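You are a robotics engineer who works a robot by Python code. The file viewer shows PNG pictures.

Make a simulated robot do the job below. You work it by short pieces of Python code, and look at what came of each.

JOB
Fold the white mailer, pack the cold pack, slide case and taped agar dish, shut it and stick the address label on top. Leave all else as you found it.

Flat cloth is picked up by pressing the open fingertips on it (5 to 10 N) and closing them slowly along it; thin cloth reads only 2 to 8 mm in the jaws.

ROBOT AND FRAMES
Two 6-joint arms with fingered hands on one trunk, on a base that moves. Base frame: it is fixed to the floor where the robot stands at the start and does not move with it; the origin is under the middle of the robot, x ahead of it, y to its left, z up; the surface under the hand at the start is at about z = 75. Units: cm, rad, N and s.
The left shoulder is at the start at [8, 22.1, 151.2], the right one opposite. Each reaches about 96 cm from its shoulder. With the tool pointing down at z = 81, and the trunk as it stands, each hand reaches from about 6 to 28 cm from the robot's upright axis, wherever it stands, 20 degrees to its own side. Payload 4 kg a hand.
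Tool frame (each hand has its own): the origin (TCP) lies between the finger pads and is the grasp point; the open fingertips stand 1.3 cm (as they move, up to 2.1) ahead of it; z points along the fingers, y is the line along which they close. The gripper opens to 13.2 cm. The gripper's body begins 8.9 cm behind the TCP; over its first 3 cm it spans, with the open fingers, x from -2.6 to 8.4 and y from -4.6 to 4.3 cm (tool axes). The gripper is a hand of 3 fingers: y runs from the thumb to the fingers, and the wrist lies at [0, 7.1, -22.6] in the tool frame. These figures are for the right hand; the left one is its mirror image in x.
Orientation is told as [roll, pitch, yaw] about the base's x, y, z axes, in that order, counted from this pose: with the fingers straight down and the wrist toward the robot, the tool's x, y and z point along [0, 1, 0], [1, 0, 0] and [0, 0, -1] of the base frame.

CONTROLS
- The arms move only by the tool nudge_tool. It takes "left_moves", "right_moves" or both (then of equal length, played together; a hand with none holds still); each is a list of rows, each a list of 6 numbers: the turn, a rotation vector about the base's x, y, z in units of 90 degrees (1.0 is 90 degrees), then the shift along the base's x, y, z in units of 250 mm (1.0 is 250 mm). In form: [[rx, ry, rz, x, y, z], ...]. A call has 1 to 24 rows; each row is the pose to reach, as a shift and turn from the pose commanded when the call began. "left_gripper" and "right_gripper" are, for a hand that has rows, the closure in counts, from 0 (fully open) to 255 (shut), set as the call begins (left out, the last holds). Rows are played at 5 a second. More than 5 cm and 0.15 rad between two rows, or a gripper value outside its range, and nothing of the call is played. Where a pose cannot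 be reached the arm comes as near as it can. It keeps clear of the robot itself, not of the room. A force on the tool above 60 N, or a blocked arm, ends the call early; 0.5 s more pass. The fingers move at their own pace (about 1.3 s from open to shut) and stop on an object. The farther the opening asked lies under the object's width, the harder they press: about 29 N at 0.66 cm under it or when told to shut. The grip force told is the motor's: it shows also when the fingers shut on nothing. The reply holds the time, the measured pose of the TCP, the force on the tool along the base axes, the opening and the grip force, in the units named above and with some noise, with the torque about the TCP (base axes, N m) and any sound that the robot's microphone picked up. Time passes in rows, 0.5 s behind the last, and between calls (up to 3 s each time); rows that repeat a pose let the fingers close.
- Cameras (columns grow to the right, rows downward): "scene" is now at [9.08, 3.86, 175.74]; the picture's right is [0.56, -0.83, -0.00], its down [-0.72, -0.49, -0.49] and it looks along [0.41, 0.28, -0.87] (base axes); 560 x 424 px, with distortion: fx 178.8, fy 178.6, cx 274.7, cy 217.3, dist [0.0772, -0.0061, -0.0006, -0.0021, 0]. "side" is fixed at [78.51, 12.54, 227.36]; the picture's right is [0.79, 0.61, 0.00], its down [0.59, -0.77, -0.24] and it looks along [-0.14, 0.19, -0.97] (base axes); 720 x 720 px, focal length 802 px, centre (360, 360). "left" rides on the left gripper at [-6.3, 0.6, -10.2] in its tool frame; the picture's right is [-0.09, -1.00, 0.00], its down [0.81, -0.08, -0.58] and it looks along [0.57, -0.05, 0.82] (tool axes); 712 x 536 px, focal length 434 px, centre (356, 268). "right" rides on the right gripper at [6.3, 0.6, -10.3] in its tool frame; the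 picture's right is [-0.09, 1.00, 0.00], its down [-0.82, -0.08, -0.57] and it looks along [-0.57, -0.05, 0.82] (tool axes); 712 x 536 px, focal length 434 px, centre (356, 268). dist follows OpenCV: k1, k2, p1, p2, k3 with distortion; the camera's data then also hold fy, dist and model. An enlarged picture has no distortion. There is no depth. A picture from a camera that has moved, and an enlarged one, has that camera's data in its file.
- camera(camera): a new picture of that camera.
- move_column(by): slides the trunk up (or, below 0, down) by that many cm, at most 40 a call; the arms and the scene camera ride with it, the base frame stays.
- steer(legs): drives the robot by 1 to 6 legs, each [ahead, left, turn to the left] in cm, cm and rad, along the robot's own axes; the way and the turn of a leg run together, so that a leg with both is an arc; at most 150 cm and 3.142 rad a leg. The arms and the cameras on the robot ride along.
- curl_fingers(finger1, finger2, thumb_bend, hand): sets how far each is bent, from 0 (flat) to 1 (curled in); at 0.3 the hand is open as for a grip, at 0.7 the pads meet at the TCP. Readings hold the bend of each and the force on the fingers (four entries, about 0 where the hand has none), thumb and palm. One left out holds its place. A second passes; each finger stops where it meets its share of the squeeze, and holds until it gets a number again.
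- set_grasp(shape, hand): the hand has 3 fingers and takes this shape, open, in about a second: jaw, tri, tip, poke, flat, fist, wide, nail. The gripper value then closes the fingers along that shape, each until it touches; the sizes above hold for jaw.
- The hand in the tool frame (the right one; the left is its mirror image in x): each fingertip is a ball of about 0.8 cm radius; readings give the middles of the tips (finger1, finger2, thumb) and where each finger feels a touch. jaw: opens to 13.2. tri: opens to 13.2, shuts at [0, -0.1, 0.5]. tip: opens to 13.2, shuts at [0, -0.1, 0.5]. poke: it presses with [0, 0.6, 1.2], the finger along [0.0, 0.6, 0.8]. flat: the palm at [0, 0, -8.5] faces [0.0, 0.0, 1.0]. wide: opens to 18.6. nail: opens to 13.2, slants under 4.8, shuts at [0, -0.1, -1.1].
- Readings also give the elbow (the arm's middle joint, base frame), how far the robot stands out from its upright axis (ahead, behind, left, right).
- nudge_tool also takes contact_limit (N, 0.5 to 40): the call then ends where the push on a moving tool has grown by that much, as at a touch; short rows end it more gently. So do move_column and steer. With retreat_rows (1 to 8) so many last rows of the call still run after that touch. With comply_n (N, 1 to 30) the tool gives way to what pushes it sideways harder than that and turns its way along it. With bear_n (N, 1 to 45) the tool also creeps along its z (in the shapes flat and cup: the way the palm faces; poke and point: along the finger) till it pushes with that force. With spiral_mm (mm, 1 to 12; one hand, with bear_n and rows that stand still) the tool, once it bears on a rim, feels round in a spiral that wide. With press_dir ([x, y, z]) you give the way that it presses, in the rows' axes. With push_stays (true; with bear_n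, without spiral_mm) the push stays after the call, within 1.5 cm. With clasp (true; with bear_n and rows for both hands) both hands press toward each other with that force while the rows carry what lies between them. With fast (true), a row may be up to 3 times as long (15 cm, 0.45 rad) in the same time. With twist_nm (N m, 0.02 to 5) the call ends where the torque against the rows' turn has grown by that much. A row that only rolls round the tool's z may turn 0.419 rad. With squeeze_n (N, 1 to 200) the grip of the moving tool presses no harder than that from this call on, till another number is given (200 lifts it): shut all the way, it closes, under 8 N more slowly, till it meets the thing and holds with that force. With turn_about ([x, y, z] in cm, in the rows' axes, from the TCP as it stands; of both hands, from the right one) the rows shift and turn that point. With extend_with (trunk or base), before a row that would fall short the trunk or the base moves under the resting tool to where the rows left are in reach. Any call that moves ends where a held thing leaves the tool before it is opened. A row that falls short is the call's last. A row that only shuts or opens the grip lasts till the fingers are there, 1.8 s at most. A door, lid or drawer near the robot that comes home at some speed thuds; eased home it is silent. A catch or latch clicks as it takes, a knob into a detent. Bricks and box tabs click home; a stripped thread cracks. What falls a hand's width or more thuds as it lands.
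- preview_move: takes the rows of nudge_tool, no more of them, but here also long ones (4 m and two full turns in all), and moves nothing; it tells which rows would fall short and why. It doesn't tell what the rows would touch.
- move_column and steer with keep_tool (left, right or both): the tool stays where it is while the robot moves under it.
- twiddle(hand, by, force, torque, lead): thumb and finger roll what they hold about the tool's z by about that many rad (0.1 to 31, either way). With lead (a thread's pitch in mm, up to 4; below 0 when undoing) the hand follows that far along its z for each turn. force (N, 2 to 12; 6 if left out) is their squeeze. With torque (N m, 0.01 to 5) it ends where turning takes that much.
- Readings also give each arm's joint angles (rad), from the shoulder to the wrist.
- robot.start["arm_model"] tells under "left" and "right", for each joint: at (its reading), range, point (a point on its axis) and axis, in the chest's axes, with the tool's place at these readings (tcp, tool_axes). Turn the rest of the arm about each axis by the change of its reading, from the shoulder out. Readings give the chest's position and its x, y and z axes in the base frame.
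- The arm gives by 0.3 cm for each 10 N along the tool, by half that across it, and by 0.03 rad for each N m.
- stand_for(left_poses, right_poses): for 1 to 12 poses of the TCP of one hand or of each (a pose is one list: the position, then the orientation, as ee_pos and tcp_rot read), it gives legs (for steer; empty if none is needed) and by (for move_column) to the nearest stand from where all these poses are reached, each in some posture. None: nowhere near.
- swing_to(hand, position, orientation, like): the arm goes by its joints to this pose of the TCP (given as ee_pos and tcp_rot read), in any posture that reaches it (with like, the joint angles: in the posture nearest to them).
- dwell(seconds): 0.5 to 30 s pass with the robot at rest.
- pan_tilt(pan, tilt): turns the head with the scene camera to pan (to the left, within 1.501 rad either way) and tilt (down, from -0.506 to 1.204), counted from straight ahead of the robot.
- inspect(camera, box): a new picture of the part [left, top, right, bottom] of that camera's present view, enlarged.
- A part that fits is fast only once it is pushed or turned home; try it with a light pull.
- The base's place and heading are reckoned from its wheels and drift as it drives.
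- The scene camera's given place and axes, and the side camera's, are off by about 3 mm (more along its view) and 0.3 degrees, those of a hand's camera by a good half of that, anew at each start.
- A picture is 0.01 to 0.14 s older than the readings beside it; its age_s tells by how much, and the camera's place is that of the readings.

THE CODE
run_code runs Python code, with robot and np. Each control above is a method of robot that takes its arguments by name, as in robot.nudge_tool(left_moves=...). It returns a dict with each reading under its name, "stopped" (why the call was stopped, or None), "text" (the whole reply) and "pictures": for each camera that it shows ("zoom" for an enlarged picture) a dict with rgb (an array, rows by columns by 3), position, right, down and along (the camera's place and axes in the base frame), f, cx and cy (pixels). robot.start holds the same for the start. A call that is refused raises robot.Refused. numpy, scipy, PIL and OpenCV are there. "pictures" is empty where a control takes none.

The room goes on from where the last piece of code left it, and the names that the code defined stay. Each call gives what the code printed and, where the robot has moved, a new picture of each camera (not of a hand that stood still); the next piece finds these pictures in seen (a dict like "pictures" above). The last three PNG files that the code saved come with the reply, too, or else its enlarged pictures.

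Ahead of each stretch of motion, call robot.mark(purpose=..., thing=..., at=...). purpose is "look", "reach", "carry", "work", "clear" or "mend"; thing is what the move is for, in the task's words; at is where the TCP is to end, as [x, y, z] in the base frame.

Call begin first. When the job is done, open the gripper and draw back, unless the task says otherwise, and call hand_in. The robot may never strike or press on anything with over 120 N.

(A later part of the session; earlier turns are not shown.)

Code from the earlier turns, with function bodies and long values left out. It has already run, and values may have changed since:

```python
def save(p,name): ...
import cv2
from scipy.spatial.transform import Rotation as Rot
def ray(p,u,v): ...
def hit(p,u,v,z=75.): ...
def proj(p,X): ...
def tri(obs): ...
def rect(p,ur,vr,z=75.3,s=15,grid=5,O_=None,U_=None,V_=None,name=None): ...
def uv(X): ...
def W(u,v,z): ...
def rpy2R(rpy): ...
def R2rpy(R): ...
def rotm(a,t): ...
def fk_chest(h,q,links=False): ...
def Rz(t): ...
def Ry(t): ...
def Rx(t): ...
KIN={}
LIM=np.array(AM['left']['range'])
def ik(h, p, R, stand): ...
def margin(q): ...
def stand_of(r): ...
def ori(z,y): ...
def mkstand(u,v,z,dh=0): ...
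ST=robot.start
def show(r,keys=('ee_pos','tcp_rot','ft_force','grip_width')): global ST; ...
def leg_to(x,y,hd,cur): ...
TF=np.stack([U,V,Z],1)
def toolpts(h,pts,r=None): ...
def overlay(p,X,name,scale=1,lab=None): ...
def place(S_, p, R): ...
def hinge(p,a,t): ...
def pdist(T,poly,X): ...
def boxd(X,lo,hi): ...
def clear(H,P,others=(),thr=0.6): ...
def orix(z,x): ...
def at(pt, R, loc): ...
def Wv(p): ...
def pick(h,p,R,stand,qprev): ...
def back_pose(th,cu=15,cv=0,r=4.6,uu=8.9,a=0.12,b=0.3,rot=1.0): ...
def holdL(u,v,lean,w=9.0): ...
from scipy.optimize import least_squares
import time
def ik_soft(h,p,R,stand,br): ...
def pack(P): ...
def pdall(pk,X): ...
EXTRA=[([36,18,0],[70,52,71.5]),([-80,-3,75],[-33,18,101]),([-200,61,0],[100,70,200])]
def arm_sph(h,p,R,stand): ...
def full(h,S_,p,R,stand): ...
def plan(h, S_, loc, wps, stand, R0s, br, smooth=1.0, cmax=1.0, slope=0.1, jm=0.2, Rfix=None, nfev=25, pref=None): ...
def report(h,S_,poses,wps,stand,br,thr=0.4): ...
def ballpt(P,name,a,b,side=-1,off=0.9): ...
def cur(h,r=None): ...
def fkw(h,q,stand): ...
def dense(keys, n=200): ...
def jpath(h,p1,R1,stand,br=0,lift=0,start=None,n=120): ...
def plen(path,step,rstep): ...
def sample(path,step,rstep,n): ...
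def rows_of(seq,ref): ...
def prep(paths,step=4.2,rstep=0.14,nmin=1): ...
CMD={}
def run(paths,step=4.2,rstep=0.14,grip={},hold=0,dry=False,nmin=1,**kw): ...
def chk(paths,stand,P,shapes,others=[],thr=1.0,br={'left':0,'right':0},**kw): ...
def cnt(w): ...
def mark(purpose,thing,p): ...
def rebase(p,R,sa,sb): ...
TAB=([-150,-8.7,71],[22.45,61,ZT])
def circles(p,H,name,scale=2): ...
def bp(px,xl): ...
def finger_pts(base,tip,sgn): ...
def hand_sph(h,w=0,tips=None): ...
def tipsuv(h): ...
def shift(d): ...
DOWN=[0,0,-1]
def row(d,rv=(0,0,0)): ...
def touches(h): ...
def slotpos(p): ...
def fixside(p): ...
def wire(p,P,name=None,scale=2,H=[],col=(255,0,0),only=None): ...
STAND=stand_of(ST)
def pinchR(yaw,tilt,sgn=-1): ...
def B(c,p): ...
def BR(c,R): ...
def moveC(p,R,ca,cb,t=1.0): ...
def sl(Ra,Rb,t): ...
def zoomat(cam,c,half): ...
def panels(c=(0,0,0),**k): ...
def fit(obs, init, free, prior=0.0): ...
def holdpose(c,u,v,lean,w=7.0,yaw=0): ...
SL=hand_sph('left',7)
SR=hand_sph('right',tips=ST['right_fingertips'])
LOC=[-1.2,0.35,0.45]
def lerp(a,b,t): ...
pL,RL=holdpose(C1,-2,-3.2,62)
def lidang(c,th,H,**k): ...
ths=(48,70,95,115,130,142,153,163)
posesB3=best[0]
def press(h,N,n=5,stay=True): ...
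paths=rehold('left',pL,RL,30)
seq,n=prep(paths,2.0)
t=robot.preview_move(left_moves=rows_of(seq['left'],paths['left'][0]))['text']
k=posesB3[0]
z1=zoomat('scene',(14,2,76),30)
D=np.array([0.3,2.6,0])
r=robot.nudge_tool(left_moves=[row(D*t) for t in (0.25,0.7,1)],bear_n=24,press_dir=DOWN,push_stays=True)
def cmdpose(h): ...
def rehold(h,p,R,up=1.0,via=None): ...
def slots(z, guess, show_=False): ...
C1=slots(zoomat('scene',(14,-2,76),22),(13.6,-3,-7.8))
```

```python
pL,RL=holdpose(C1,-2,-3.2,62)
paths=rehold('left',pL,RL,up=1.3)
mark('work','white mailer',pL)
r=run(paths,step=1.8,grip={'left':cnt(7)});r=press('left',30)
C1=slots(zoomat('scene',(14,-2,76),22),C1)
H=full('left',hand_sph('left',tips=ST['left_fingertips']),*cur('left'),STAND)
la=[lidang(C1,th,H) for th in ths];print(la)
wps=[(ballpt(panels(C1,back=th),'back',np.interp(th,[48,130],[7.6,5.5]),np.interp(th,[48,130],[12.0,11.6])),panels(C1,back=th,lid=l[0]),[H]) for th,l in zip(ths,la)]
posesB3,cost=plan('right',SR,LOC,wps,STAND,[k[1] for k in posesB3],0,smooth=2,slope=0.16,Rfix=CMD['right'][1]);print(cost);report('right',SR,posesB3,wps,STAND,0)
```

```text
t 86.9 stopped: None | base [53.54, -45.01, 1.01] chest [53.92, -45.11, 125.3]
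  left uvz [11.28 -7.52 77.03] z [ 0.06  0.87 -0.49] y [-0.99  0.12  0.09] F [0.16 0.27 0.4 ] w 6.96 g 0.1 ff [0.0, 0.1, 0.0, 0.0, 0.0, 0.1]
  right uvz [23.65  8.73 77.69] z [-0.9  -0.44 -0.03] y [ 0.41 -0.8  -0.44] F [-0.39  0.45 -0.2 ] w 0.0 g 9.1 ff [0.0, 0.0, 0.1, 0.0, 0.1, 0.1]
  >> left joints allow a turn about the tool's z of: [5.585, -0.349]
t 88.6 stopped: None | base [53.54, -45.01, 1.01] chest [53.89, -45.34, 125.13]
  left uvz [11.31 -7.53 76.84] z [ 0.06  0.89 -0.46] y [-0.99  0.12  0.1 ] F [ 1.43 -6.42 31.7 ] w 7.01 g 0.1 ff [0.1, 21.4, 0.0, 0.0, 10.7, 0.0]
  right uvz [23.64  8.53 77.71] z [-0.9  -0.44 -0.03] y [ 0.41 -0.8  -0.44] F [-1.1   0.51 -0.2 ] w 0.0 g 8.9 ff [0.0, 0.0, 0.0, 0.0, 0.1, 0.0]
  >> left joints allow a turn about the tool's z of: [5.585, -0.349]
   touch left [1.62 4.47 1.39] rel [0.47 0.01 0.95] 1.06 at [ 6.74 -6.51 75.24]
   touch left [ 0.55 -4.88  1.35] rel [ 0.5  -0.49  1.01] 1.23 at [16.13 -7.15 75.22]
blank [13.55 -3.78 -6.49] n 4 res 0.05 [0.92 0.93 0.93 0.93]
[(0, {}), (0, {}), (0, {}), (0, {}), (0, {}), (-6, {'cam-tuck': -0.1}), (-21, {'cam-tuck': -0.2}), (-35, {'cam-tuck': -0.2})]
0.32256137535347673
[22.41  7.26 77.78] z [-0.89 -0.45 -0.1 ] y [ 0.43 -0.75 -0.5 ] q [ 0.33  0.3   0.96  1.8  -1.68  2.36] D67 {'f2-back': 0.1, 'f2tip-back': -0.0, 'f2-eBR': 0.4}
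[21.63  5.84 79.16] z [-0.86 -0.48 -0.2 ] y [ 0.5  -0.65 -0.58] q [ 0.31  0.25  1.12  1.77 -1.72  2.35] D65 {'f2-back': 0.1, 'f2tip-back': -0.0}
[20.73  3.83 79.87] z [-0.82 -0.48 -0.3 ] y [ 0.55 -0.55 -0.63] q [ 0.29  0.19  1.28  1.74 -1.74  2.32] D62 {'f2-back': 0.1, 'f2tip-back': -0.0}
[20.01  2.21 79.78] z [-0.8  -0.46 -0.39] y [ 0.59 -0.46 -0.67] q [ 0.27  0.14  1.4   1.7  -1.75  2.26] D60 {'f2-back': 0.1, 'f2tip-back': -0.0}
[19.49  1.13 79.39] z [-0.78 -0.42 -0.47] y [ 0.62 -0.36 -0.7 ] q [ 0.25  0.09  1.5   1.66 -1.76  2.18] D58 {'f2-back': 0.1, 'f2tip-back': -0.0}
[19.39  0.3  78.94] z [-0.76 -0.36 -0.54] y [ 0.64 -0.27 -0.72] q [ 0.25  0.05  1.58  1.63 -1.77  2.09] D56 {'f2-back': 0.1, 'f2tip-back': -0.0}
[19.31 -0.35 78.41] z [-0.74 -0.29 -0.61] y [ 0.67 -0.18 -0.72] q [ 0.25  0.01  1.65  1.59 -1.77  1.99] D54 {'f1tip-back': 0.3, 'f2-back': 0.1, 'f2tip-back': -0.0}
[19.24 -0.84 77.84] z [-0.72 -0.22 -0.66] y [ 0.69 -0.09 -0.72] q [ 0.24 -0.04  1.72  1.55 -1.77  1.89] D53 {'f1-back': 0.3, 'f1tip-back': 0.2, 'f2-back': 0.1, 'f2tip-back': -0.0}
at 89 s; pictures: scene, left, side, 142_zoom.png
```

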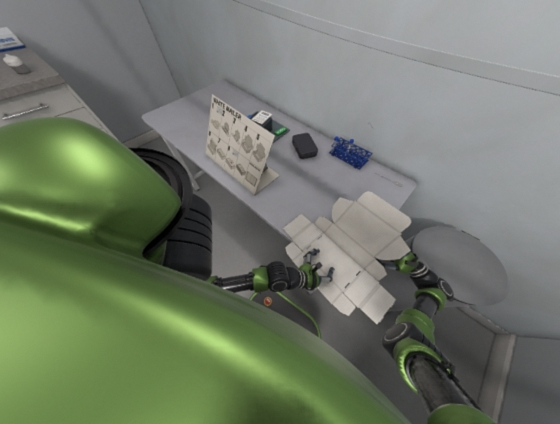

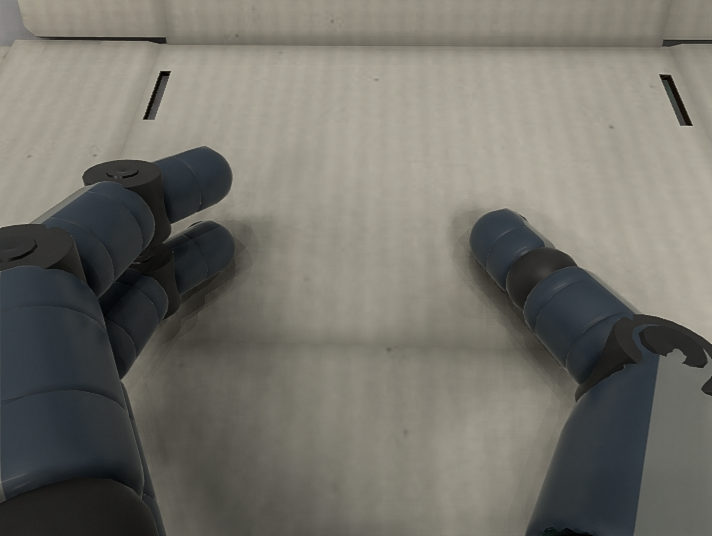

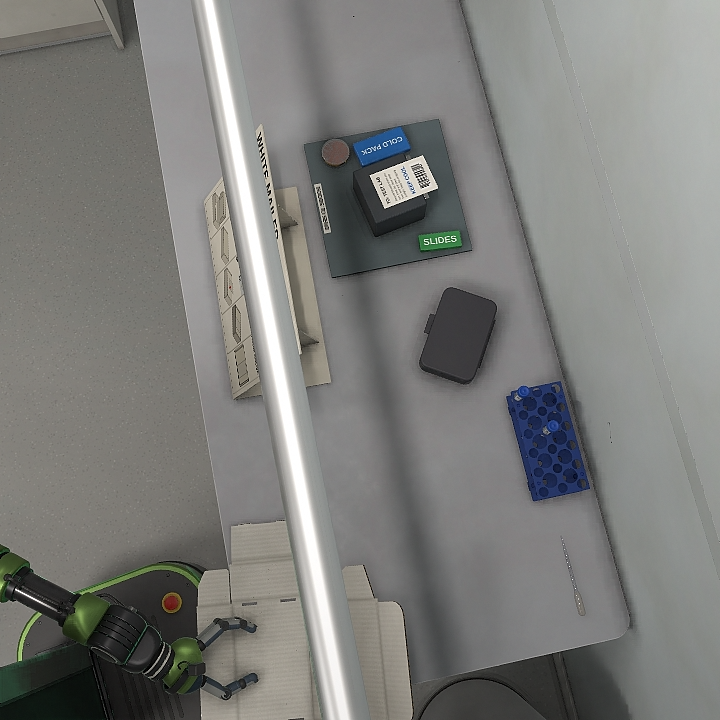

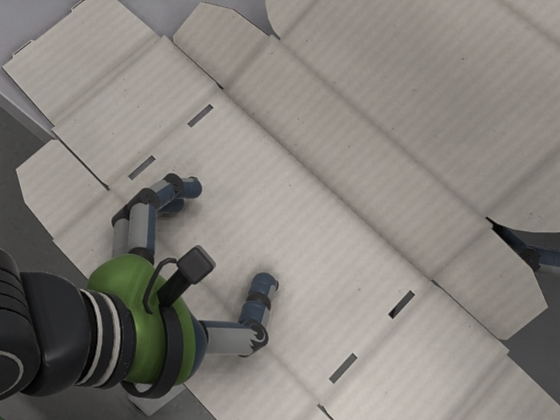

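```python
mark('work','white mailer',posesB3[6][0])
k155=lerp(posesB3[6],posesB3[7],0.3)
r=run({'right':dense([cur('right')]+posesB3[1:7]+[k155])},step=1.2,hold=2);touches('right');print(TF.T@np.array(r.get('right_mean force')))
z2=zoomat('scene',(14,-4,82),28);wire(z2,panels(C1,back=155,lid=-23),'b.png')
z3=zoomat('side',(10,-8,82),20);wire(z3,panels(C1,back=155,lid=-23),'c.png',scale=1.3)
```

```text
t 91.8 stopped: None | base [53.56, -45.0, 1.01] chest [53.79, -45.33, 125.19]
  left uvz [11.28 -7.55 76.83] z [ 0.05  0.89 -0.46] y [-0.99  0.12  0.11] F [ 0.92 -6.59 29.4 ] w 6.93 g 0.0 ff [0.0, 18.8, 0.0, 0.0, 10.9, 0.0]
  right uvz [19.39 -0.01 79.02] z [-0.73 -0.27 -0.63] y [ 0.68 -0.15 -0.72] F [ 5.54 14.26 13.3 ] w 0.0 g 9.3 ff [0.0, 19.6, 0.0, 0.0, 0.1, 0.0]
  >> right joints allow a turn about the tool's z of: [1.047, -0.349]
   touch right [-1.43  2.03 -0.48] rel [-0.25  2.24 -0.78] 2.39 at [21.26 -1.54 78.28]
[ 6.01 14.27 12.97]
at 93 s; pictures: scene, right, side, b.png, c.png
```

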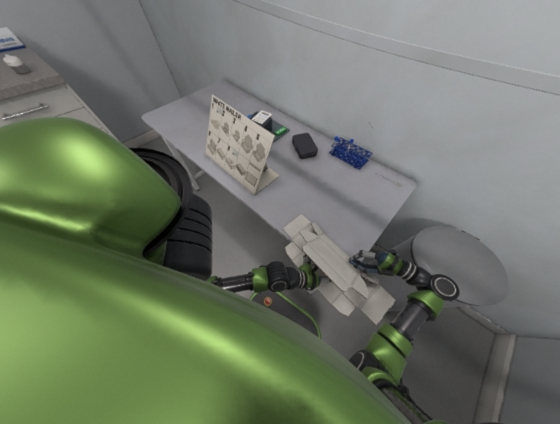

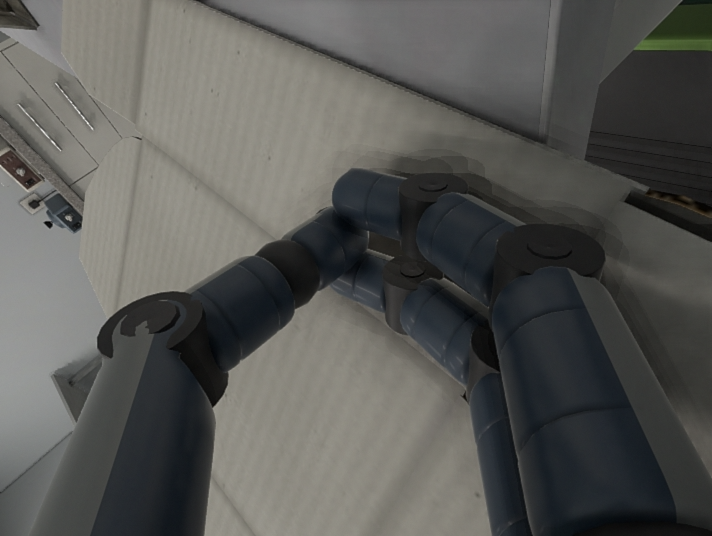

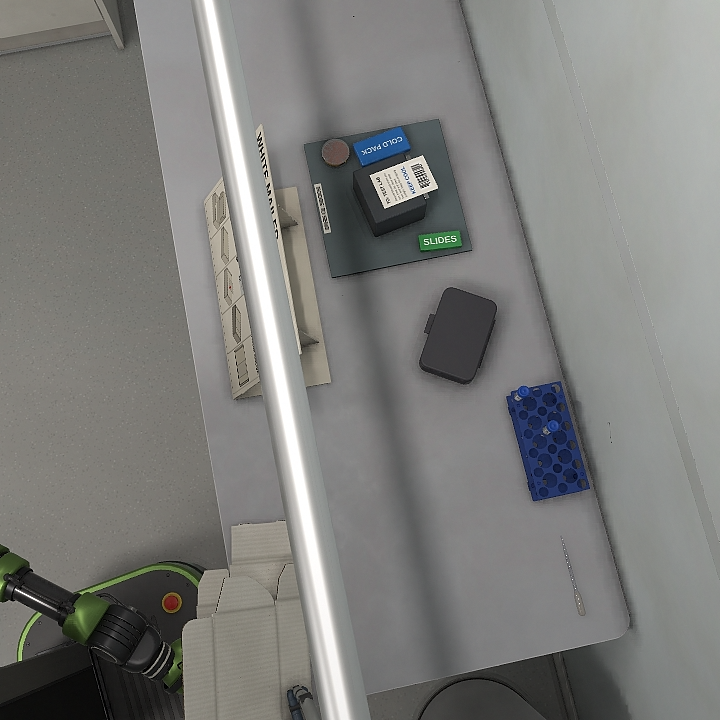

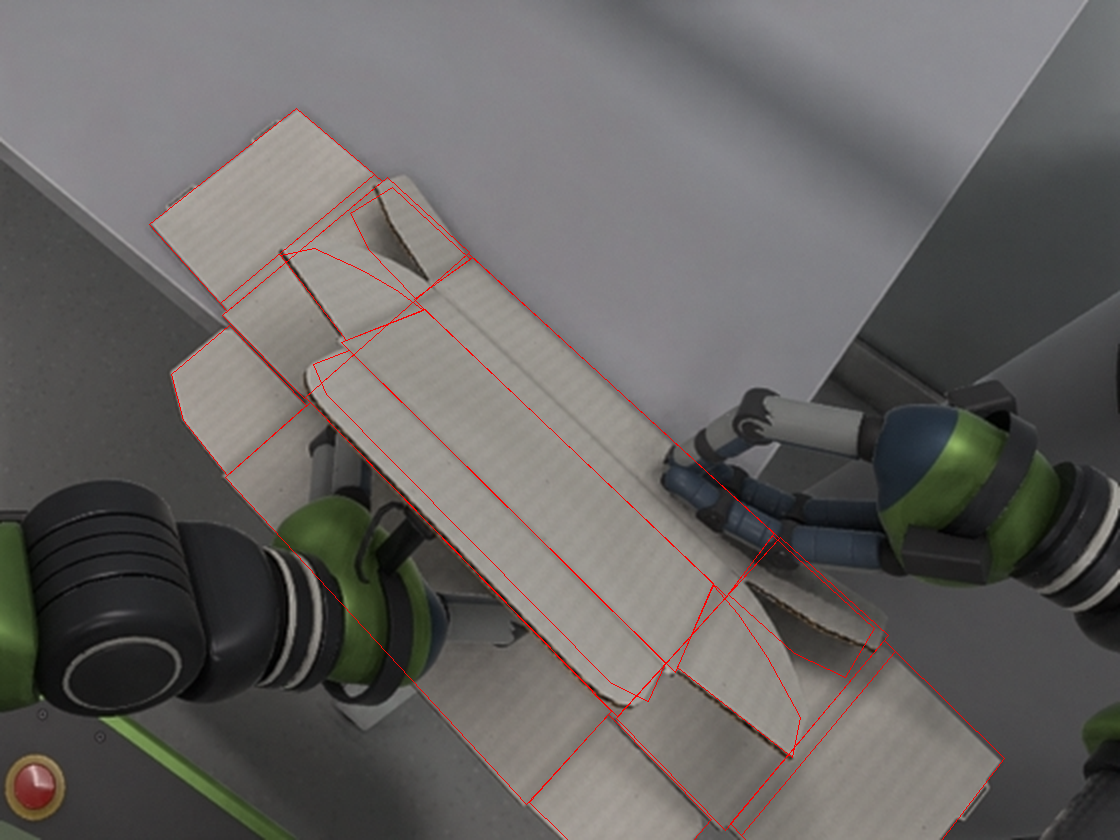

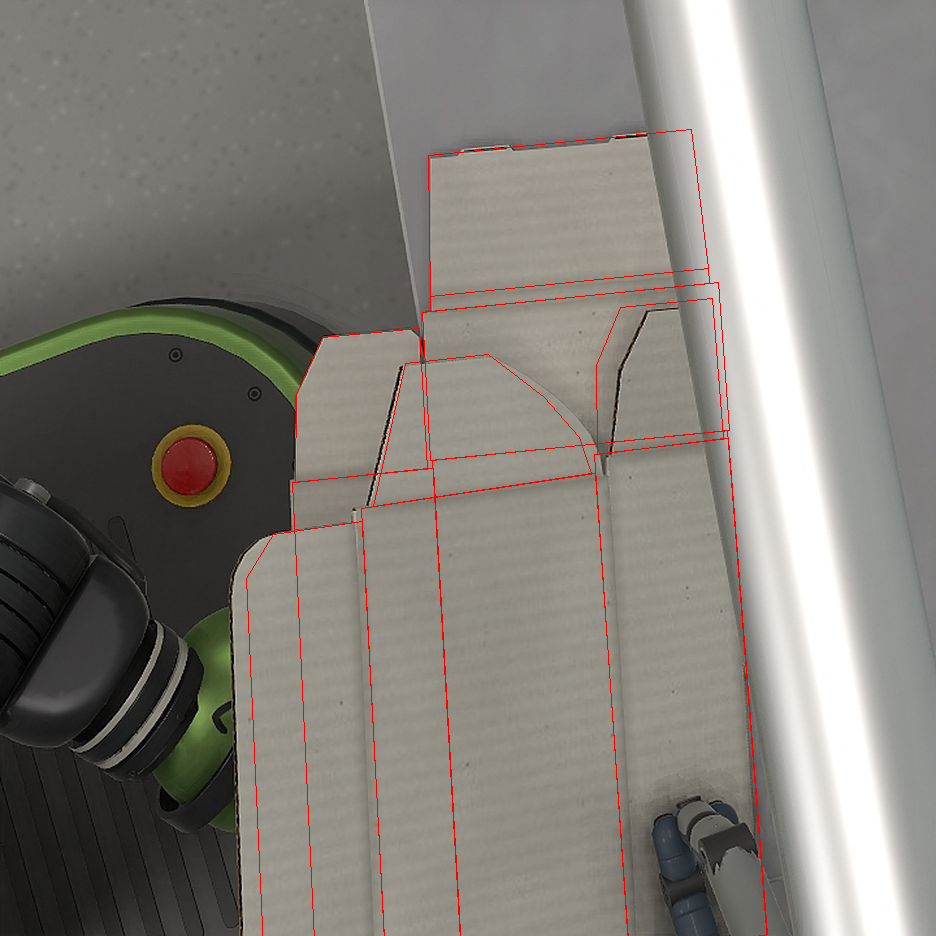

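```python
mark('clear','white mailer',(26,7.5,80))
k0=posesB3[1]
r=run({'right':dense([CMD['right'],posesB3[4],posesB3[3],posesB3[2],(k0[0]+[0.5,0.6,0],k0[1])])},step=1.6);touches('right')
z2=zoomat('scene',(14,2,84),28);wire(z2,panels(C1,back=80),'b.png')
```

```text
t 94.9 stopped: None | base [53.55, -45.01, 1.01] chest [53.78, -45.31, 125.08]
  left uvz [11.18 -7.65 76.94] z [ 0.06  0.88 -0.46] y [-0.99  0.12  0.11] F [ 0.41 -4.92 28.1 ] w 7.01 g 0.0 ff [0.0, 19.2, 0.0, 0.1, 9.4, 0.1]
  right uvz [22.09  6.5  79.26] z [-0.86 -0.48 -0.19] y [ 0.5  -0.65 -0.58] F [0.2  0.84 0.2 ] w 0.0 g 9.0 ff [0.0, 0.1, 0.0, 0.0, 0.0, 0.0]
  >> right joints allow a turn about the tool's z of: [0.524, -0.349]
at 95 s; pictures: scene, right, side, b.png
```

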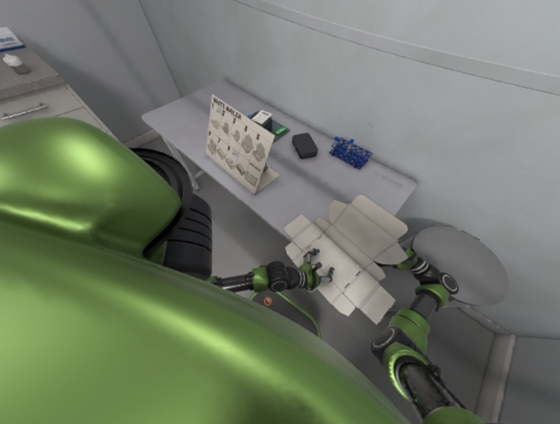

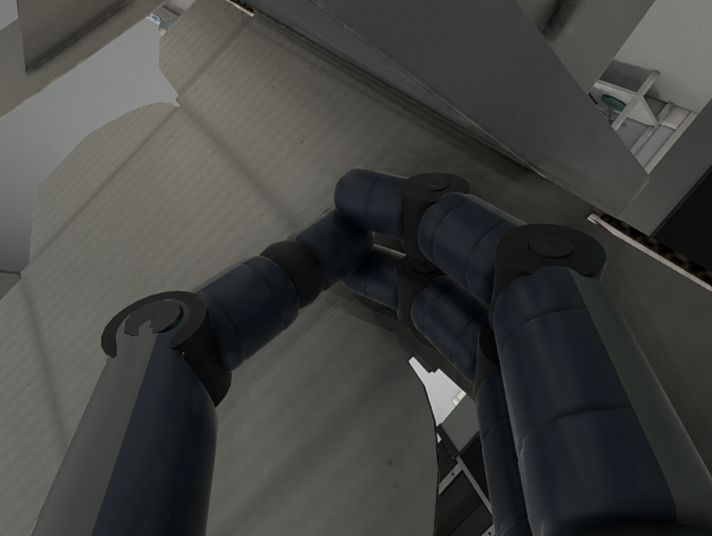

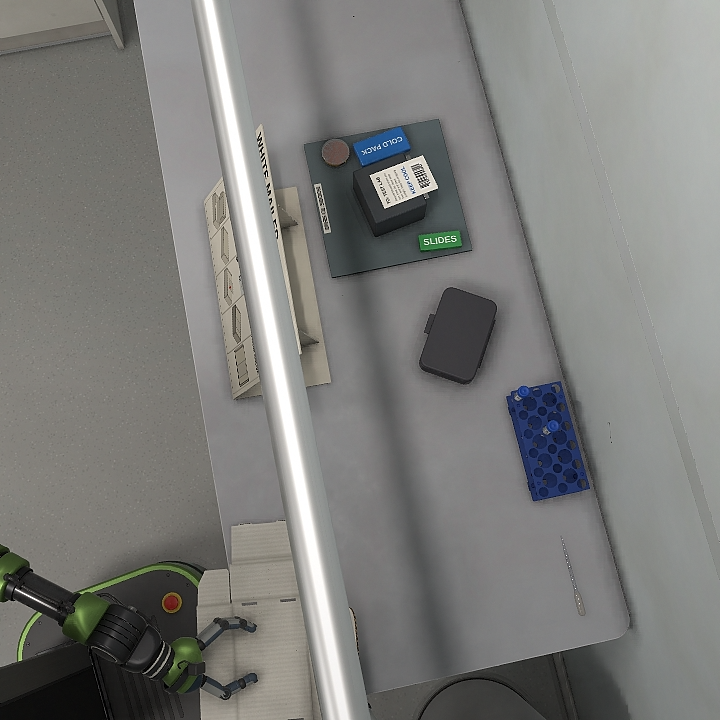

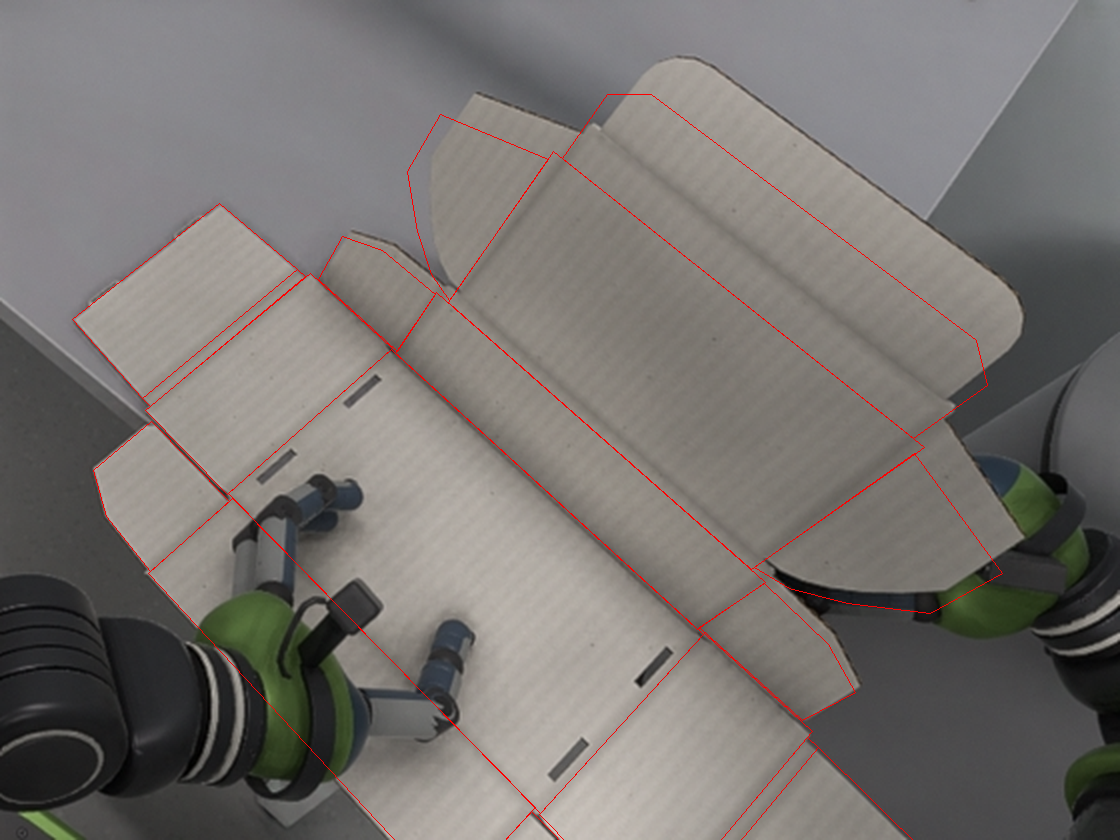

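```python
obs=[(z2,2,'back',-10.5,13.1,448,285),(z2,2,'back',10.5,13.1,776,572),(z2,2,'lid',-9.7,26.1,594,123),(z2,2,'lid',9.7,26.1,957,405),(z2,2,'eBR',16.7,11.4,860,686),(z2,2,'eBL',-16.7,11.4,353,232),(z2,2,'dL',-15.3,23.4,478,93),(z2,2,'dR',15.3,23.4,1025,537)]
k,P=fit(obs,dict(cu=C1[0],cv=C1[1],cr=C1[2],back=72,lid=0),['back','lid'])
zr=robot.inspect(camera='left',box=[480,0,712,175])['pictures']['zoom'];wire(zr,P,'a.png',scale=1.4)
```

```text
{'cu': 13.55, 'cv': -3.78, 'cr': -6.49, 'back': 70.82, 'lid': -2.71} res [0.05 0.07 0.04 0.04 0.11 0.17 0.17 0.14]
at 97 s; pictures: a.png
```

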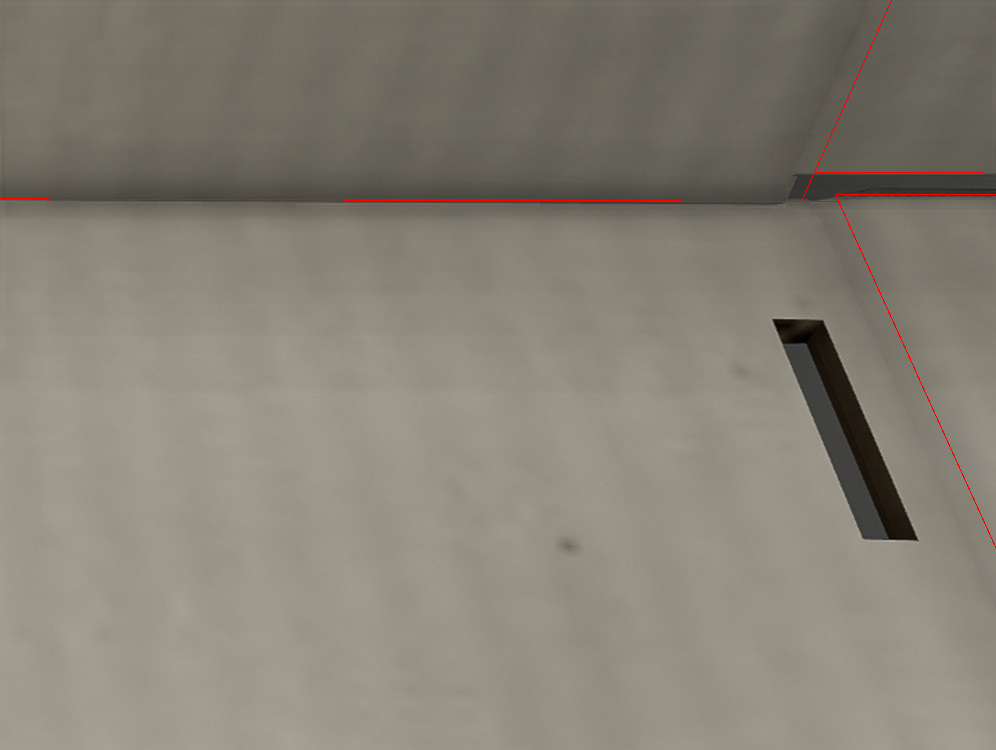

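```python
S0=dict(back=71,lid=-3)
H=full('left',hand_sph('left',tips=ST['left_fingertips']),*cur('left'),STAND)
def ear_wps(c,S0,ear,wall,s,angs,H,pre=True):
    wps=[];sg=1 if wall=='back' else -1
    for a in angs:
        k=dict(S0);k[wall]=S0[wall]+(12*np.cos(np.radians(a)) if a>0 else 0);k[ear]=a
        pt=ballpt(panels(c,**k),ear,s*14.7,sg*10.3,off=0.95);k[ear]=max(a,0)
        wps.append((pt,panels(c,**k),H))
    return wps
angs=(-15,15,45,75,105,132)
wps=ear_wps(C1,S0,'eBR','back',1,angs,[H])
def best_plan(h,S_,loc,wps,starts,br=0,Rfix=None,**kw):
    out=[]
    for R0s in starts:
        ps,cost=plan(h,S_,loc,wps,STAND,R0s,br,Rfix=Rfix,**kw);out.append((cost,ps))
    print('costs',[round(o[0],2) for o in out]);return min(out,key=lambda o:o[0])[1]
Rc=CMD['right'][1]
starts=[[sl(Rc,Re,t) for t in np.linspace(0,1,len(wps))] for Re in (Rc,ori((-0.8,0.3,-0.5),(0.3,-0.4,-0.8)),ori((-0.6,0.3,-0.7),(0.8,0,-0.6)))]
posesE=best_plan('right',SR,LOC,wps,starts,Rfix=Rc,smooth=2,slope=0.16);report('right',SR,posesE,wps,STAND,0)
```

```text
costs [np.float64(11.49), np.float64(0.49), np.float64(3.96)]
[29.03  5.45 77.34] z [-0.88 -0.41 -0.24] y [ 0.47 -0.69 -0.55] q [ 0.49  0.26  1.1   1.7  -1.81  2.33] D65 {}
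[29.46  2.59 78.21] z [-0.9  -0.26 -0.34] y [ 0.41 -0.76 -0.5 ] q [ 0.56  0.05  1.46  1.63 -1.69  2.44] D59 {'f2-eBR': 0.1, 'f2tip-eBR': 0.0}
[28.84  0.68 78.62] z [-0.9  -0.1  -0.42] y [ 0.31 -0.83 -0.47] q [ 0.59 -0.12  1.72  1.55 -1.53  2.49] D53 {'f2tip-eBR': -0.0}
[27.31 -0.35 79.23] z [-0.87  0.06 -0.5 ] y [ 0.19 -0.88 -0.44] q [ 0.56 -0.28  1.94  1.45 -1.33  2.54] D47 {'f2tip-eBR': -0.0}
[25.34 -0.24 79.76] z [-0.79  0.21 -0.57] y [ 0.06 -0.9  -0.42] q [ 0.44 -0.41  2.1   1.31 -1.05  2.61] D42 {'f2tip-eBR': -0.0, 'thtip-eBR': 0.3}
[23.66  0.69 79.82] z [-0.69  0.34 -0.64] y [-0.06 -0.91 -0.41] q [ 0.24 -0.49  2.2   1.04 -0.7   2.8 ] D39 {'f2tip-eBR': -0.0, 'th-eBR': 0.3, 'thtip-eBR': -0.1}
at 97 s; pictures: none, as the robot has not moved
```

```python
import inspect as _i
_ik_soft=ik_soft
def ik_soft(h,p,R,stand,br):
    q,D,el=_ik_soft(h,p,R,stand,br)
    return q,D,el
def wrist_d(h,p,R,stand):
    C=Rz(stand[2]);w=C.T@(Wv(p)+R@KIN[h]['wt']-np.array([stand[0],stand[1],stand[3]]))-KIN[h]['S'];return np.hypot(w[0],w[1])
S1=dict(back=71,lid=-3,eBR=72)
pL2,RL2=holdpose(C1,-3.5,2.2,14);H2=full('left',SL,pL2,RL2,STAND)
print(pL2,ik_soft('left',Wv(pL2),RL2,STAND,0)[0],clear(H2,panels(C1,front=142,**S1),thr=1.5))
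ths=(-14,0,25,50,75,100,120,138)
wps=[(ballpt(panels(C1,front=th),'front',5.0,-11.8,off=0.95),panels(C1,front=max(th,0),**S1),[H2]) for th in ths]
starts=[]
for Ra,Rb in ((ori((-0.95,0.2,0.15),(-0.2,-0.95,-0.1)),ori((-0.8,0.4,-0.45),(-0.2,-0.9,-0.3))),(ori((-0.9,0.3,0.25),(0.1,-0.3,0.9)),ori((-0.7,0.4,-0.6),(0.7,0,-0.6))),(ori((-0.9,0.3,0.3),(-0.3,0,-0.9)),ori((-0.6,0.5,-0.6),(0.7,0,-0.6)))):
    starts.append([sl(Ra,Rb,t) for t in np.linspace(0,1,len(ths))])
for s_ in starts:
    ps,cost=plan('right',SR,LOC,wps,STAND,s_,0,smooth=2,slope=0.14);print(cost,[round(wrist_d('right',*k,STAND)) for k in ps]);report('right',SR,ps,wps,STAND,0)
```

```text
[10.41 -0.48 76.88] [-0.43 -0.    0.    2.02  0.62 -1.64  1.81] {'f1tip-base': 0.7, 'f2-base': 1.0, 'f2tip-base': 0.1, 'th-base': 1.0, 'thtip-base': 0.2, 'f1tip-table': 0.9, 'f2-table': 1.2, 'f2tip-table': 0.4, 'th-table': 1.3, 'thtip-table': 0.4}
22.805284655287753 [6, 5, 3, 9, 10, 11, 15, 11]
[ 17.6  -15.29  71.88] z [-0.96  0.24  0.16] y [-0.26 -0.96 -0.11] q [ 0.21 -0.61  1.49  2.38 -1.08  2.17] D58 {}
[ 17.55 -15.7   73.08] z [-0.95  0.28  0.17] y [-0.3  -0.95 -0.09] q [ 0.1  -0.65  1.54  2.52 -1.    2.09] D57 {'f2-front': 0.2, 'f2tip-front': 0.0}
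[ 17.54 -15.86  75.27] z [-0.93  0.34  0.14] y [-0.33 -0.94  0.09] q [-0.07 -0.75  1.73  2.66 -0.71  2.12] D52 {'f2-front': 0.3, 'f2tip-front': 0.0}
[ 18.34 -14.58  77.8 ] z [-0.86  0.14 -0.5 ] y [-0.07 -0.98 -0.16] q [ 0.16 -0.82  2.24  1.31 -0.69  2.77] D38 {'f2-front': 0.3, 'f2tip-front': 0.0, 'th-front': -0.7, 'thtip-front': -0.0}
[ 18.55 -12.81  79.22] z [-0.84  0.17 -0.51] y [-0.08 -0.98 -0.2 ] q [ 0.16 -0.79  2.27  1.27 -0.68  2.8 ] D37 {'f1tip-front': 0.2, 'f2tip-front': 0.0, 'th-front': -0.6, 'thtip-front': -0.6}
[ 18.74 -10.71  79.62] z [-0.88  0.22 -0.42] y [-0.16 -0.97 -0.17] q [ 0.19 -0.75  2.22  1.36 -0.66  2.82] D39 {'f1-front': 0.1, 'f1tip-front': -0.5, 'f2tip-front': 0.0, 'th-front': -0.5, 'thtip-front': -0.8}
[18.91 -8.81 79.34] z [-0.89  0.12 -0.43] y [-0.04 -0.98 -0.19] q [ 0.27 -0.63  2.17  1.32 -0.87  2.83] D40 {'f1-front': -0.8, 'f1tip-front': -0.4, 'f2tip-front': 0.0, 'th-front': -0.3, 'thtip-front': -0.6}
[19.32 -7.38 79.07] z [-0.69  0.4  -0.61] y [-0.06 -0.87 -0.49] q [-0.09 -0.75  2.26  1.27 -0.29  2.52] D38 {'f1-front': -0.8, 'f1tip-front': -0.2, 'f2tip-front': 0.0, 'th-front': -0.6, 'thtip-front': -0.8}
3.4227825400594933 [5, 6, 5, 3, 4, 6, 8, 9]
[ 16.56 -16.7   72.55] z [-0.64  0.71  0.29] y [ 0.14 -0.27  0.95] q [-1.67 -0.71  1.71 -1.42 -1.01  1.93] D53 {'f2-front': 0.2}
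[ 16.7  -17.28  74.03] z [-0.7   0.69 -0.19] y [-0.14  0.12  0.98] q [-1.18 -0.87  2.17 -0.51 -0.76  0.82] D40 {'f1-front': 0.1, 'f1tip-front': 0.2, 'f2-front': -0.6, 'f2tip-front': 0.1}
[ 16.47 -17.08  76.31] z [-0.59  0.74  0.33] y [ 0.37 -0.12  0.92] q [-1.67 -0.77  1.82 -1.51 -0.91  2.18] D50 {'f2-front': 0.0, 'f2tip-front': 0.0}
[ 16.66 -16.14  78.56] z [-0.62  0.74  0.27] y [0.46 0.06 0.89] q [-1.1  -0.85  1.95 -1.88 -0.28  2.4 ] D47 {'f2-front': 0.2, 'f2tip-front': 0.0}
[ 16.88 -14.38  80.15] z [-0.61  0.76  0.21] y [0.52 0.18 0.84] q [-0.57 -0.87  2.04  1.54 -0.3  -1.08] D44 {'f2-front': 0.3, 'f2tip-front': 0.0}
[ 17.16 -12.17  80.83] z [-0.6   0.78  0.16] y [0.57 0.28 0.77] q [-0.23 -0.84  2.08  1.35 -0.68 -0.88] D43 {'f2-front': 0.4, 'f2tip-front': -0.0}
[ 17.38 -10.36  80.67] z [-0.6   0.79  0.11] y [0.6  0.35 0.72] q [-0.09 -0.8   2.09  1.3  -0.86 -0.78] D43 {'f2tip-front': -0.0}
[17.56 -8.91 79.97] z [-0.59  0.8   0.09] y [0.63 0.39 0.68] q [-0.03 -0.75  2.06  1.29 -0.94 -0.73] D43 {'f2tip-front': 0.0}
23.212492497764146 [11, 4, 4, 3, 6, 16, 16, 18]
[ 17.63 -14.63  72.41] z [-0.93  0.15  0.34] y [-0.35 -0.64 -0.68] q [ 0.07 -0.33  1.04  2.67 -1.74  1.55] D66 {}
[ 18.24 -15.3   74.53] z [-0.82  0.57 -0.1 ] y [ 0.01 -0.17 -0.99] q [ 0.09 -0.69  1.6   2.5  -1.45  0.77] D55 {'f2tip-front': 0.0, 'th-front': -0.7, 'thtip-front': -0.5}
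[ 18.21 -15.37  77.13] z [-0.75  0.64 -0.15] y [ 0.21  0.01 -0.98] q [ 0.04 -0.76  1.76  2.42 -1.38  0.53] D52 {'f1-front': -0.5, 'f1tip-front': -0.8, 'f2tip-front': 0.0, 'th-front': -0.3, 'thtip-front': -0.6}
[ 18.29 -14.33  79.16] z [-0.65  0.65 -0.38] y [ 0.35 -0.19 -0.92] q [-0.32 -0.88  2.04  2.62 -0.82  0.39] D44 {'f1-front': -0.8, 'f1tip-front': -0.3, 'f2tip-front': 0.0, 'th-front': -0.3, 'thtip-front': -0.5}
[ 18.45 -12.52  80.54] z [-0.53  0.6  -0.6 ] y [ 0.45 -0.4  -0.8 ] q [-0.49 -0.91  2.27  2.66 -0.29  0.41] D37 {'f1-front': -0.7, 'f1tip-front': -0.1, 'f2tip-front': 0.0, 'th-front': -0.5, 'thtip-front': -0.5}
[ 17.69 -10.28  81.51] z [-0.54  0.4  -0.74] y [ 0.84  0.27 -0.47] q [ 0.08 -0.61  2.37  1.27 -1.43  1.28] D34 {'f1-front': 0.0, 'f1tip-front': 0.0, 'f2-front': 0.1, 'f2tip-front': 0.0, 'th-front': 0.1, 'thtip-front': -0.6}
[17.93 -8.69 81.33] z [-0.59  0.49 -0.64] y [ 0.81  0.37 -0.46] q [ 0.15 -0.61  2.29  1.36 -1.46  1.04] D37 {'f1-front': 0.2, 'f1tip-front': 0.0, 'f2-front': 0.2, 'f2tip-front': 0.0, 'thtip-front': 0.0}
[18.12 -7.25 80.55] z [-0.59  0.49 -0.64] y [ 0.8   0.35 -0.48] q [ 0.16 -0.57  2.25  1.37 -1.46  1.05] D38 {'f2-front': 0.2, 'f2tip-front': 0.0}
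at 97 s; pictures: none, as the robot has not moved
```

```python
def surf(P,name,a,b,side=-1):
    T=P[name][0];n=T[:3,2]*side;return ((T@np.array([a,b,0,1]))[:3]+0.13*n,n)
def plan2(h,S_,wps,R0s,br=0,stand=None,smooth=2.0,cmax=1.0,slope=0.15,jm=0.2,Rfix=None,Rend=None,nfev=25,dmin=15,tips=('f1tip','f2tip','thtip')):
    # wps: ((point,normal), panels, [other hands]); the fingertips are laid against the plane
    stand=STAND if stand is None else stand
    L=np.array([s[1] for s in S_]);rad=np.array([s[2] for s in S_]);it=[i for i,s in enumerate(S_) if s[0] in tips]
    loc=L[it].mean(0);sg=np.where(np.array([S_[i][0] for i in it])=='thtip',-1,1)
    sup=np.vstack([L[it],L[it]+np.c_[0*sg,0.1*sg,0*sg+0.55]]);rs=np.r_[rad[it],[0.5]*len(it)]
    dt=np.linalg.norm(L[:,None]-L[it][None],axis=2).min(1)
    want=np.r_[np.minimum(cmax,slope*np.maximum(dt-0.8,0)),[2]*5];pks=[pack(w[1]) for w in wps];N=len(wps)
    R0s=[R0s]*N if np.ndim(R0s)==2 else R0s
    getR=lambda x,i:Rot.from_rotvec(x[3*i:3*i+3]).as_matrix()@R0s[i]
    sc=uv([stand[0],stand[1],0])[:2]
    def pos(i,R):
        Rt=TF.T@R;pt,n=wps[i][0]
        if n is None: return np.array(pt)-Rt@loc
        return np.array(pt)+n*np.max(rs-((sup-loc)@Rt.T)@n)-Rt@loc
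    def one(i,R):
        Rt=TF.T@R;p=pos(i,R);X=L@Rt.T+p
        q,D,el=ik_soft(h,Wv(p),R,stand,br);wr=p+Rt@np.array([0,7.1,-22.6]);el=uv(el)
        X=np.vstack([X,wr+np.outer([0.2,0.4,0.6,0.8,1.0],el-wr)]);ra=np.r_[rad,4.3,3.8,4.8,5.5,6.5]
        d=np.minimum(pdall(pks[i],X),boxd(X,*TAB))
        for lo,hi in EXTRA: d=np.minimum(d,boxd(X,lo,hi)-1)
        d[:-3]=np.minimum(d[:-3],np.linalg.norm(X[:-3,:2]-sc,axis=1)-12)
        for H2 in wps[i][2]: d=np.minimum(d,(np.linalg.norm(X[:,None]-H2[1][None],axis=2)-H2[2][None]).min(1)-0.6)
        ii=[0,1,3,4,5,6];m=np.minimum(q[ii]-LIM[ii,0],LIM[ii,1]-q[ii])
        return np.r_[np.maximum(want-(d-ra),0)*2,np.maximum(jm-m,0)*12,max(D-70,0)*1.5,max(0.4-abs(q[5]),0)*6,max(dmin-wrist_d(h,p,R,stand),0)*0.4],q
    nr=len(want)+9
    def res(x):
        Rs=[getR(x,i) for i in range(N)];oq=[one(i,Rs[i]) for i in range(N)];out=[o[0] for o in oq]
        for i in range(N-1): out.append(np.r_[smooth*Rot.from_matrix(Rs[i+1]@Rs[i].T).as_rotvec(),0.3*smooth*(oq[i+1][1]-oq[i][1])[[0,4,6]]])
        out.append(Rot.from_matrix(Rs[0]@Rfix.T).as_rotvec()*1.5 if Rfix is not None else np.zeros(3))
        out.append(Rot.from_matrix(Rs[-1]@Rend.T).as_rotvec()*1.5 if Rend is not None else np.zeros(3))
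        return np.concatenate(out)
    sp=np.zeros((N*nr+6*N,3*N))
    for i in range(N): sp[i*nr:(i+1)*nr,3*i:3*i+3]=1
    for i in range(N-1): sp[N*nr+6*i:N*nr+6*i+6,3*i:3*i+6]=1
    sp[-6:-3,:3]=1;sp[-3:,-3:]=1
    o=least_squares(res,np.zeros(3*N),jac_sparsity=sp,max_nfev=nfev)
    Rs=[getR(o.x,i) for i in range(N)]
    return [(pos(i,Rs[i]),Rs[i]) for i in range(N)],o.cost
def multi(h,S_,wps,n=8,seed=0,extra=[],top=1,**kw):
    # start from orientations that suit the first, middle and last point
    rng=np.random.default_rng(seed);N=len(wps);c=[]
    mid=[wps[N//2]]
    k1={a:b for a,b in kw.items() if a not in('Rfix','Rend')}
    for R in Rot.random(60,random_state=seed).as_matrix():
        ps,cost=plan2(h,S_,mid,[R],nfev=7,**k1);c.append((cost,ps[0][1]))
    c.sort(key=lambda t:t[0]);st=[]
    for cost,R in c:
        if all(np.linalg.norm(Rot.from_matrix(R@s.T).as_rotvec())>0.6 for s in st): st.append(R)
        if len(st)>=n: break
    out=[plan2(h,S_,wps,R,**kw) for R in st+list(extra)];out.sort(key=lambda o:o[1]);print('costs',[round(float(o[1]),2) for o in out])
    return out[0][0] if top==1 else [o[0] for o in out[:top]]
wpsF=[(surf(panels(C1,front=th),'front',5.0,-11.5),panels(C1,front=max(th,0),**S1),[H2]) for th in ths]
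t0=time.time()
for ps in multi('right',SR,wpsF,n=6,top=3,Rfix=posesE[-1][1]):
    print([round(wrist_d('right',*k,STAND)) for k in ps]);report('right',SR,ps,wpsF,STAND,0)
print(time.time()-t0)
```

```text
costs [18.42, 20.04, 28.76, 32.27, 43.74, 53.99]
[10, 9, 10, 12, 14, 15, 15, 16]
[ 17.55 -15.61  72.76] z [-0.81  0.57 -0.14] y [ 0.54  0.62 -0.57] q [ 0.42 -0.61  1.66  1.69 -1.9   0.11] D54 {'th-front': 0.1}
[ 17.53 -16.04  74.06] z [-0.85  0.5  -0.17] y [ 0.37  0.33 -0.87] q [ 0.42 -0.63  1.66  1.92 -1.86  0.56] D54 {'f1tip-front': 0.2, 'th-front': -0.7, 'thtip-front': 0.0}
[ 17.49 -16.35  75.84] z [-0.86  0.47 -0.22] y [ 0.43  0.43 -0.79] q [ 0.44 -0.65  1.78  1.82 -1.9   0.56] D51 {'f1-front': 0.3, 'f1tip-front': 0.0, 'th-front': -0.0}
[ 17.58 -15.74  77.92] z [-0.89  0.35 -0.28] y [ 0.37  0.23 -0.9 ] q [ 0.44 -0.64  1.87  1.88 -1.83  0.93] D49 {'f1-front': 0.2, 'f1tip-front': 0.0}
[ 17.74 -14.33  79.62] z [-0.91  0.26 -0.31] y [ 0.33  0.02 -0.94] q [ 0.42 -0.61  1.93  1.93 -1.73  1.24] D47 {'f1-front': 0.2, 'f1tip-front': 0.0}
[ 17.93 -12.32  80.65] z [-0.86  0.25 -0.44] y [ 0.42 -0.16 -0.9 ] q [ 0.37 -0.63  2.07  1.82 -1.52  1.45] D43 {'f1-front': 0.2, 'f1tip-front': 0.0}
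[ 18.12 -10.46  80.75] z [-0.81  0.3  -0.5 ] y [ 0.46 -0.22 -0.86] q [ 0.33 -0.63  2.11  1.76 -1.39  1.49] D42 {'f1-front': 0.2, 'f1tip-front': 0.0}
[18.28 -8.84 80.22] z [-0.77  0.32 -0.54] y [ 0.48 -0.26 -0.84] q [ 0.29 -0.61  2.13  1.72 -1.29  1.51] D42 {'f1-front': 0.2, 'f1tip-front': 0.1}
[29, 27, 27, 26, 26, 26, 26, 25]
[ 16.96 -15.57  73.26] z [ 0.5   0.34 -0.79] y [0.71 0.37 0.61] q [-0.97 -0.22  2.12  0.01 -1.83  2.17] D42 {'f1-front': -0.8, 'f2-front': -0.5}
[ 16.95 -16.04  74.21] z [ 0.44  0.46 -0.77] y [0.65 0.43 0.62] q [-1.04 -0.27  2.18 -0.03 -1.81  2.08] D40 {'f1-front': -0.9, 'f1tip-front': 0.0, 'f2-front': -0.5, 'th-front': 0.0}
[ 16.87 -16.28  75.87] z [ 0.47  0.34 -0.81] y [0.85 0.07 0.52] q [-1.04 -0.27  2.24 -0.13 -1.71  2.46] D38 {'f1-front': -0.7, 'f1tip-front': 0.0, 'f2-front': -0.0}
[ 16.91 -15.8   77.85] z [ 0.47  0.29 -0.83] y [ 0.88 -0.19  0.43] q [-1.04 -0.26  2.29 -0.25 -1.69  2.69] D37 {'f1-front': -0.6, 'f1tip-front': 0.0}
[ 17.07 -14.43  79.61] z [ 0.47  0.38 -0.8 ] y [ 0.88 -0.09  0.47] q [-1.04 -0.25  2.32 -0.25 -1.73  2.53] D36 {'f1-front': 0.1, 'f1tip-front': 0.0}
[ 17.34 -12.21  80.53] z [ 0.47  0.49 -0.73] y [ 0.85 -0.01  0.53] q [-1.03 -0.26  2.32 -0.29 -1.71  2.36] D36 {'f1tip-front': 0.1}
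[ 17.59 -10.19  80.36] z [ 0.44  0.6  -0.67] y [0.81 0.06 0.59] q [-1.02 -0.29  2.3  -0.32 -1.65  2.2 ] D36 {'f1tip-front': 0.2}
[17.8  -8.67 79.61] z [ 0.39  0.7  -0.59] y [0.77 0.11 0.63] q [-1.02 -0.34  2.28 -0.36 -1.55  2.08] D37 {'thtip-front': 0.3}
[18, 17, 16, 15, 15, 14, 13, 10]
[ 17.61 -15.06  72.19] z [-0.89 -0.16  0.43] y [ 0.42 -0.64  0.64] q [ 0.36 -0.35  1.35  1.54 -1.45 -2.82] D61 {}
[ 17.48 -15.63  73.1 ] z [-0.78 -0.12  0.61] y [ 0.56 -0.55  0.61] q [ 0.28 -0.3   1.18  1.72 -1.51 -2.8 ] D64 {'f2-front': 0.3, 'f2tip-front': 0.1}
[ 17.39 -16.06  75.08] z [-0.69 -0.07  0.73] y [ 0.66 -0.47  0.58] q [ 0.18 -0.31  1.16  1.86 -1.52 -2.7 ] D64 {'f2-front': 0.3, 'f2tip-front': 0.1}
[ 17.39 -15.58  77.18] z [-0.58  0.01  0.82] y [ 0.75 -0.39  0.54] q [ 0.06 -0.31  1.15  2.02 -1.51 -2.6 ] D64 {'f2-front': 0.3, 'f2tip-front': 0.0}
[ 17.48 -14.26  78.9 ] z [-0.47  0.1   0.88] y [ 0.82 -0.31  0.47] q [-0.07 -0.31  1.14  2.2  -1.48 -2.51] D64 {'f2-front': 0.3, 'f2tip-front': 0.0}
[ 17.67 -12.29  79.9 ] z [-0.36  0.27  0.89] y [ 0.87 -0.25  0.42] q [-0.21 -0.33  1.17  2.42 -1.37 -2.42] D64 {'f2-front': 0.2, 'f2tip-front': 0.0}
[ 17.93 -10.24  79.86] z [-0.37  0.38  0.85] y [ 0.71 -0.47  0.52] q [-0.31 -0.41  1.28  2.67 -1.09 -2.67] D62 {'th-base': -0.8, 'f2-front': 0.2, 'f2tip-front': 0.0, 'th-front': -0.9, 'th-table': 0.3}
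[18.15 -8.75 79.29] z [-0.43  0.6   0.68] y [ 0.63 -0.35  0.7 ] q [-0.36 -0.55  1.52  2.66 -0.73 -2.52] D57 {'th-base': -0.7, 'f2-front': 0.3, 'f2tip-front': 0.0, 'th-front': -0.9, 'th-table': 0.0}
10.74971079826355
at 97 s; pictures: none, as the robot has not moved
```

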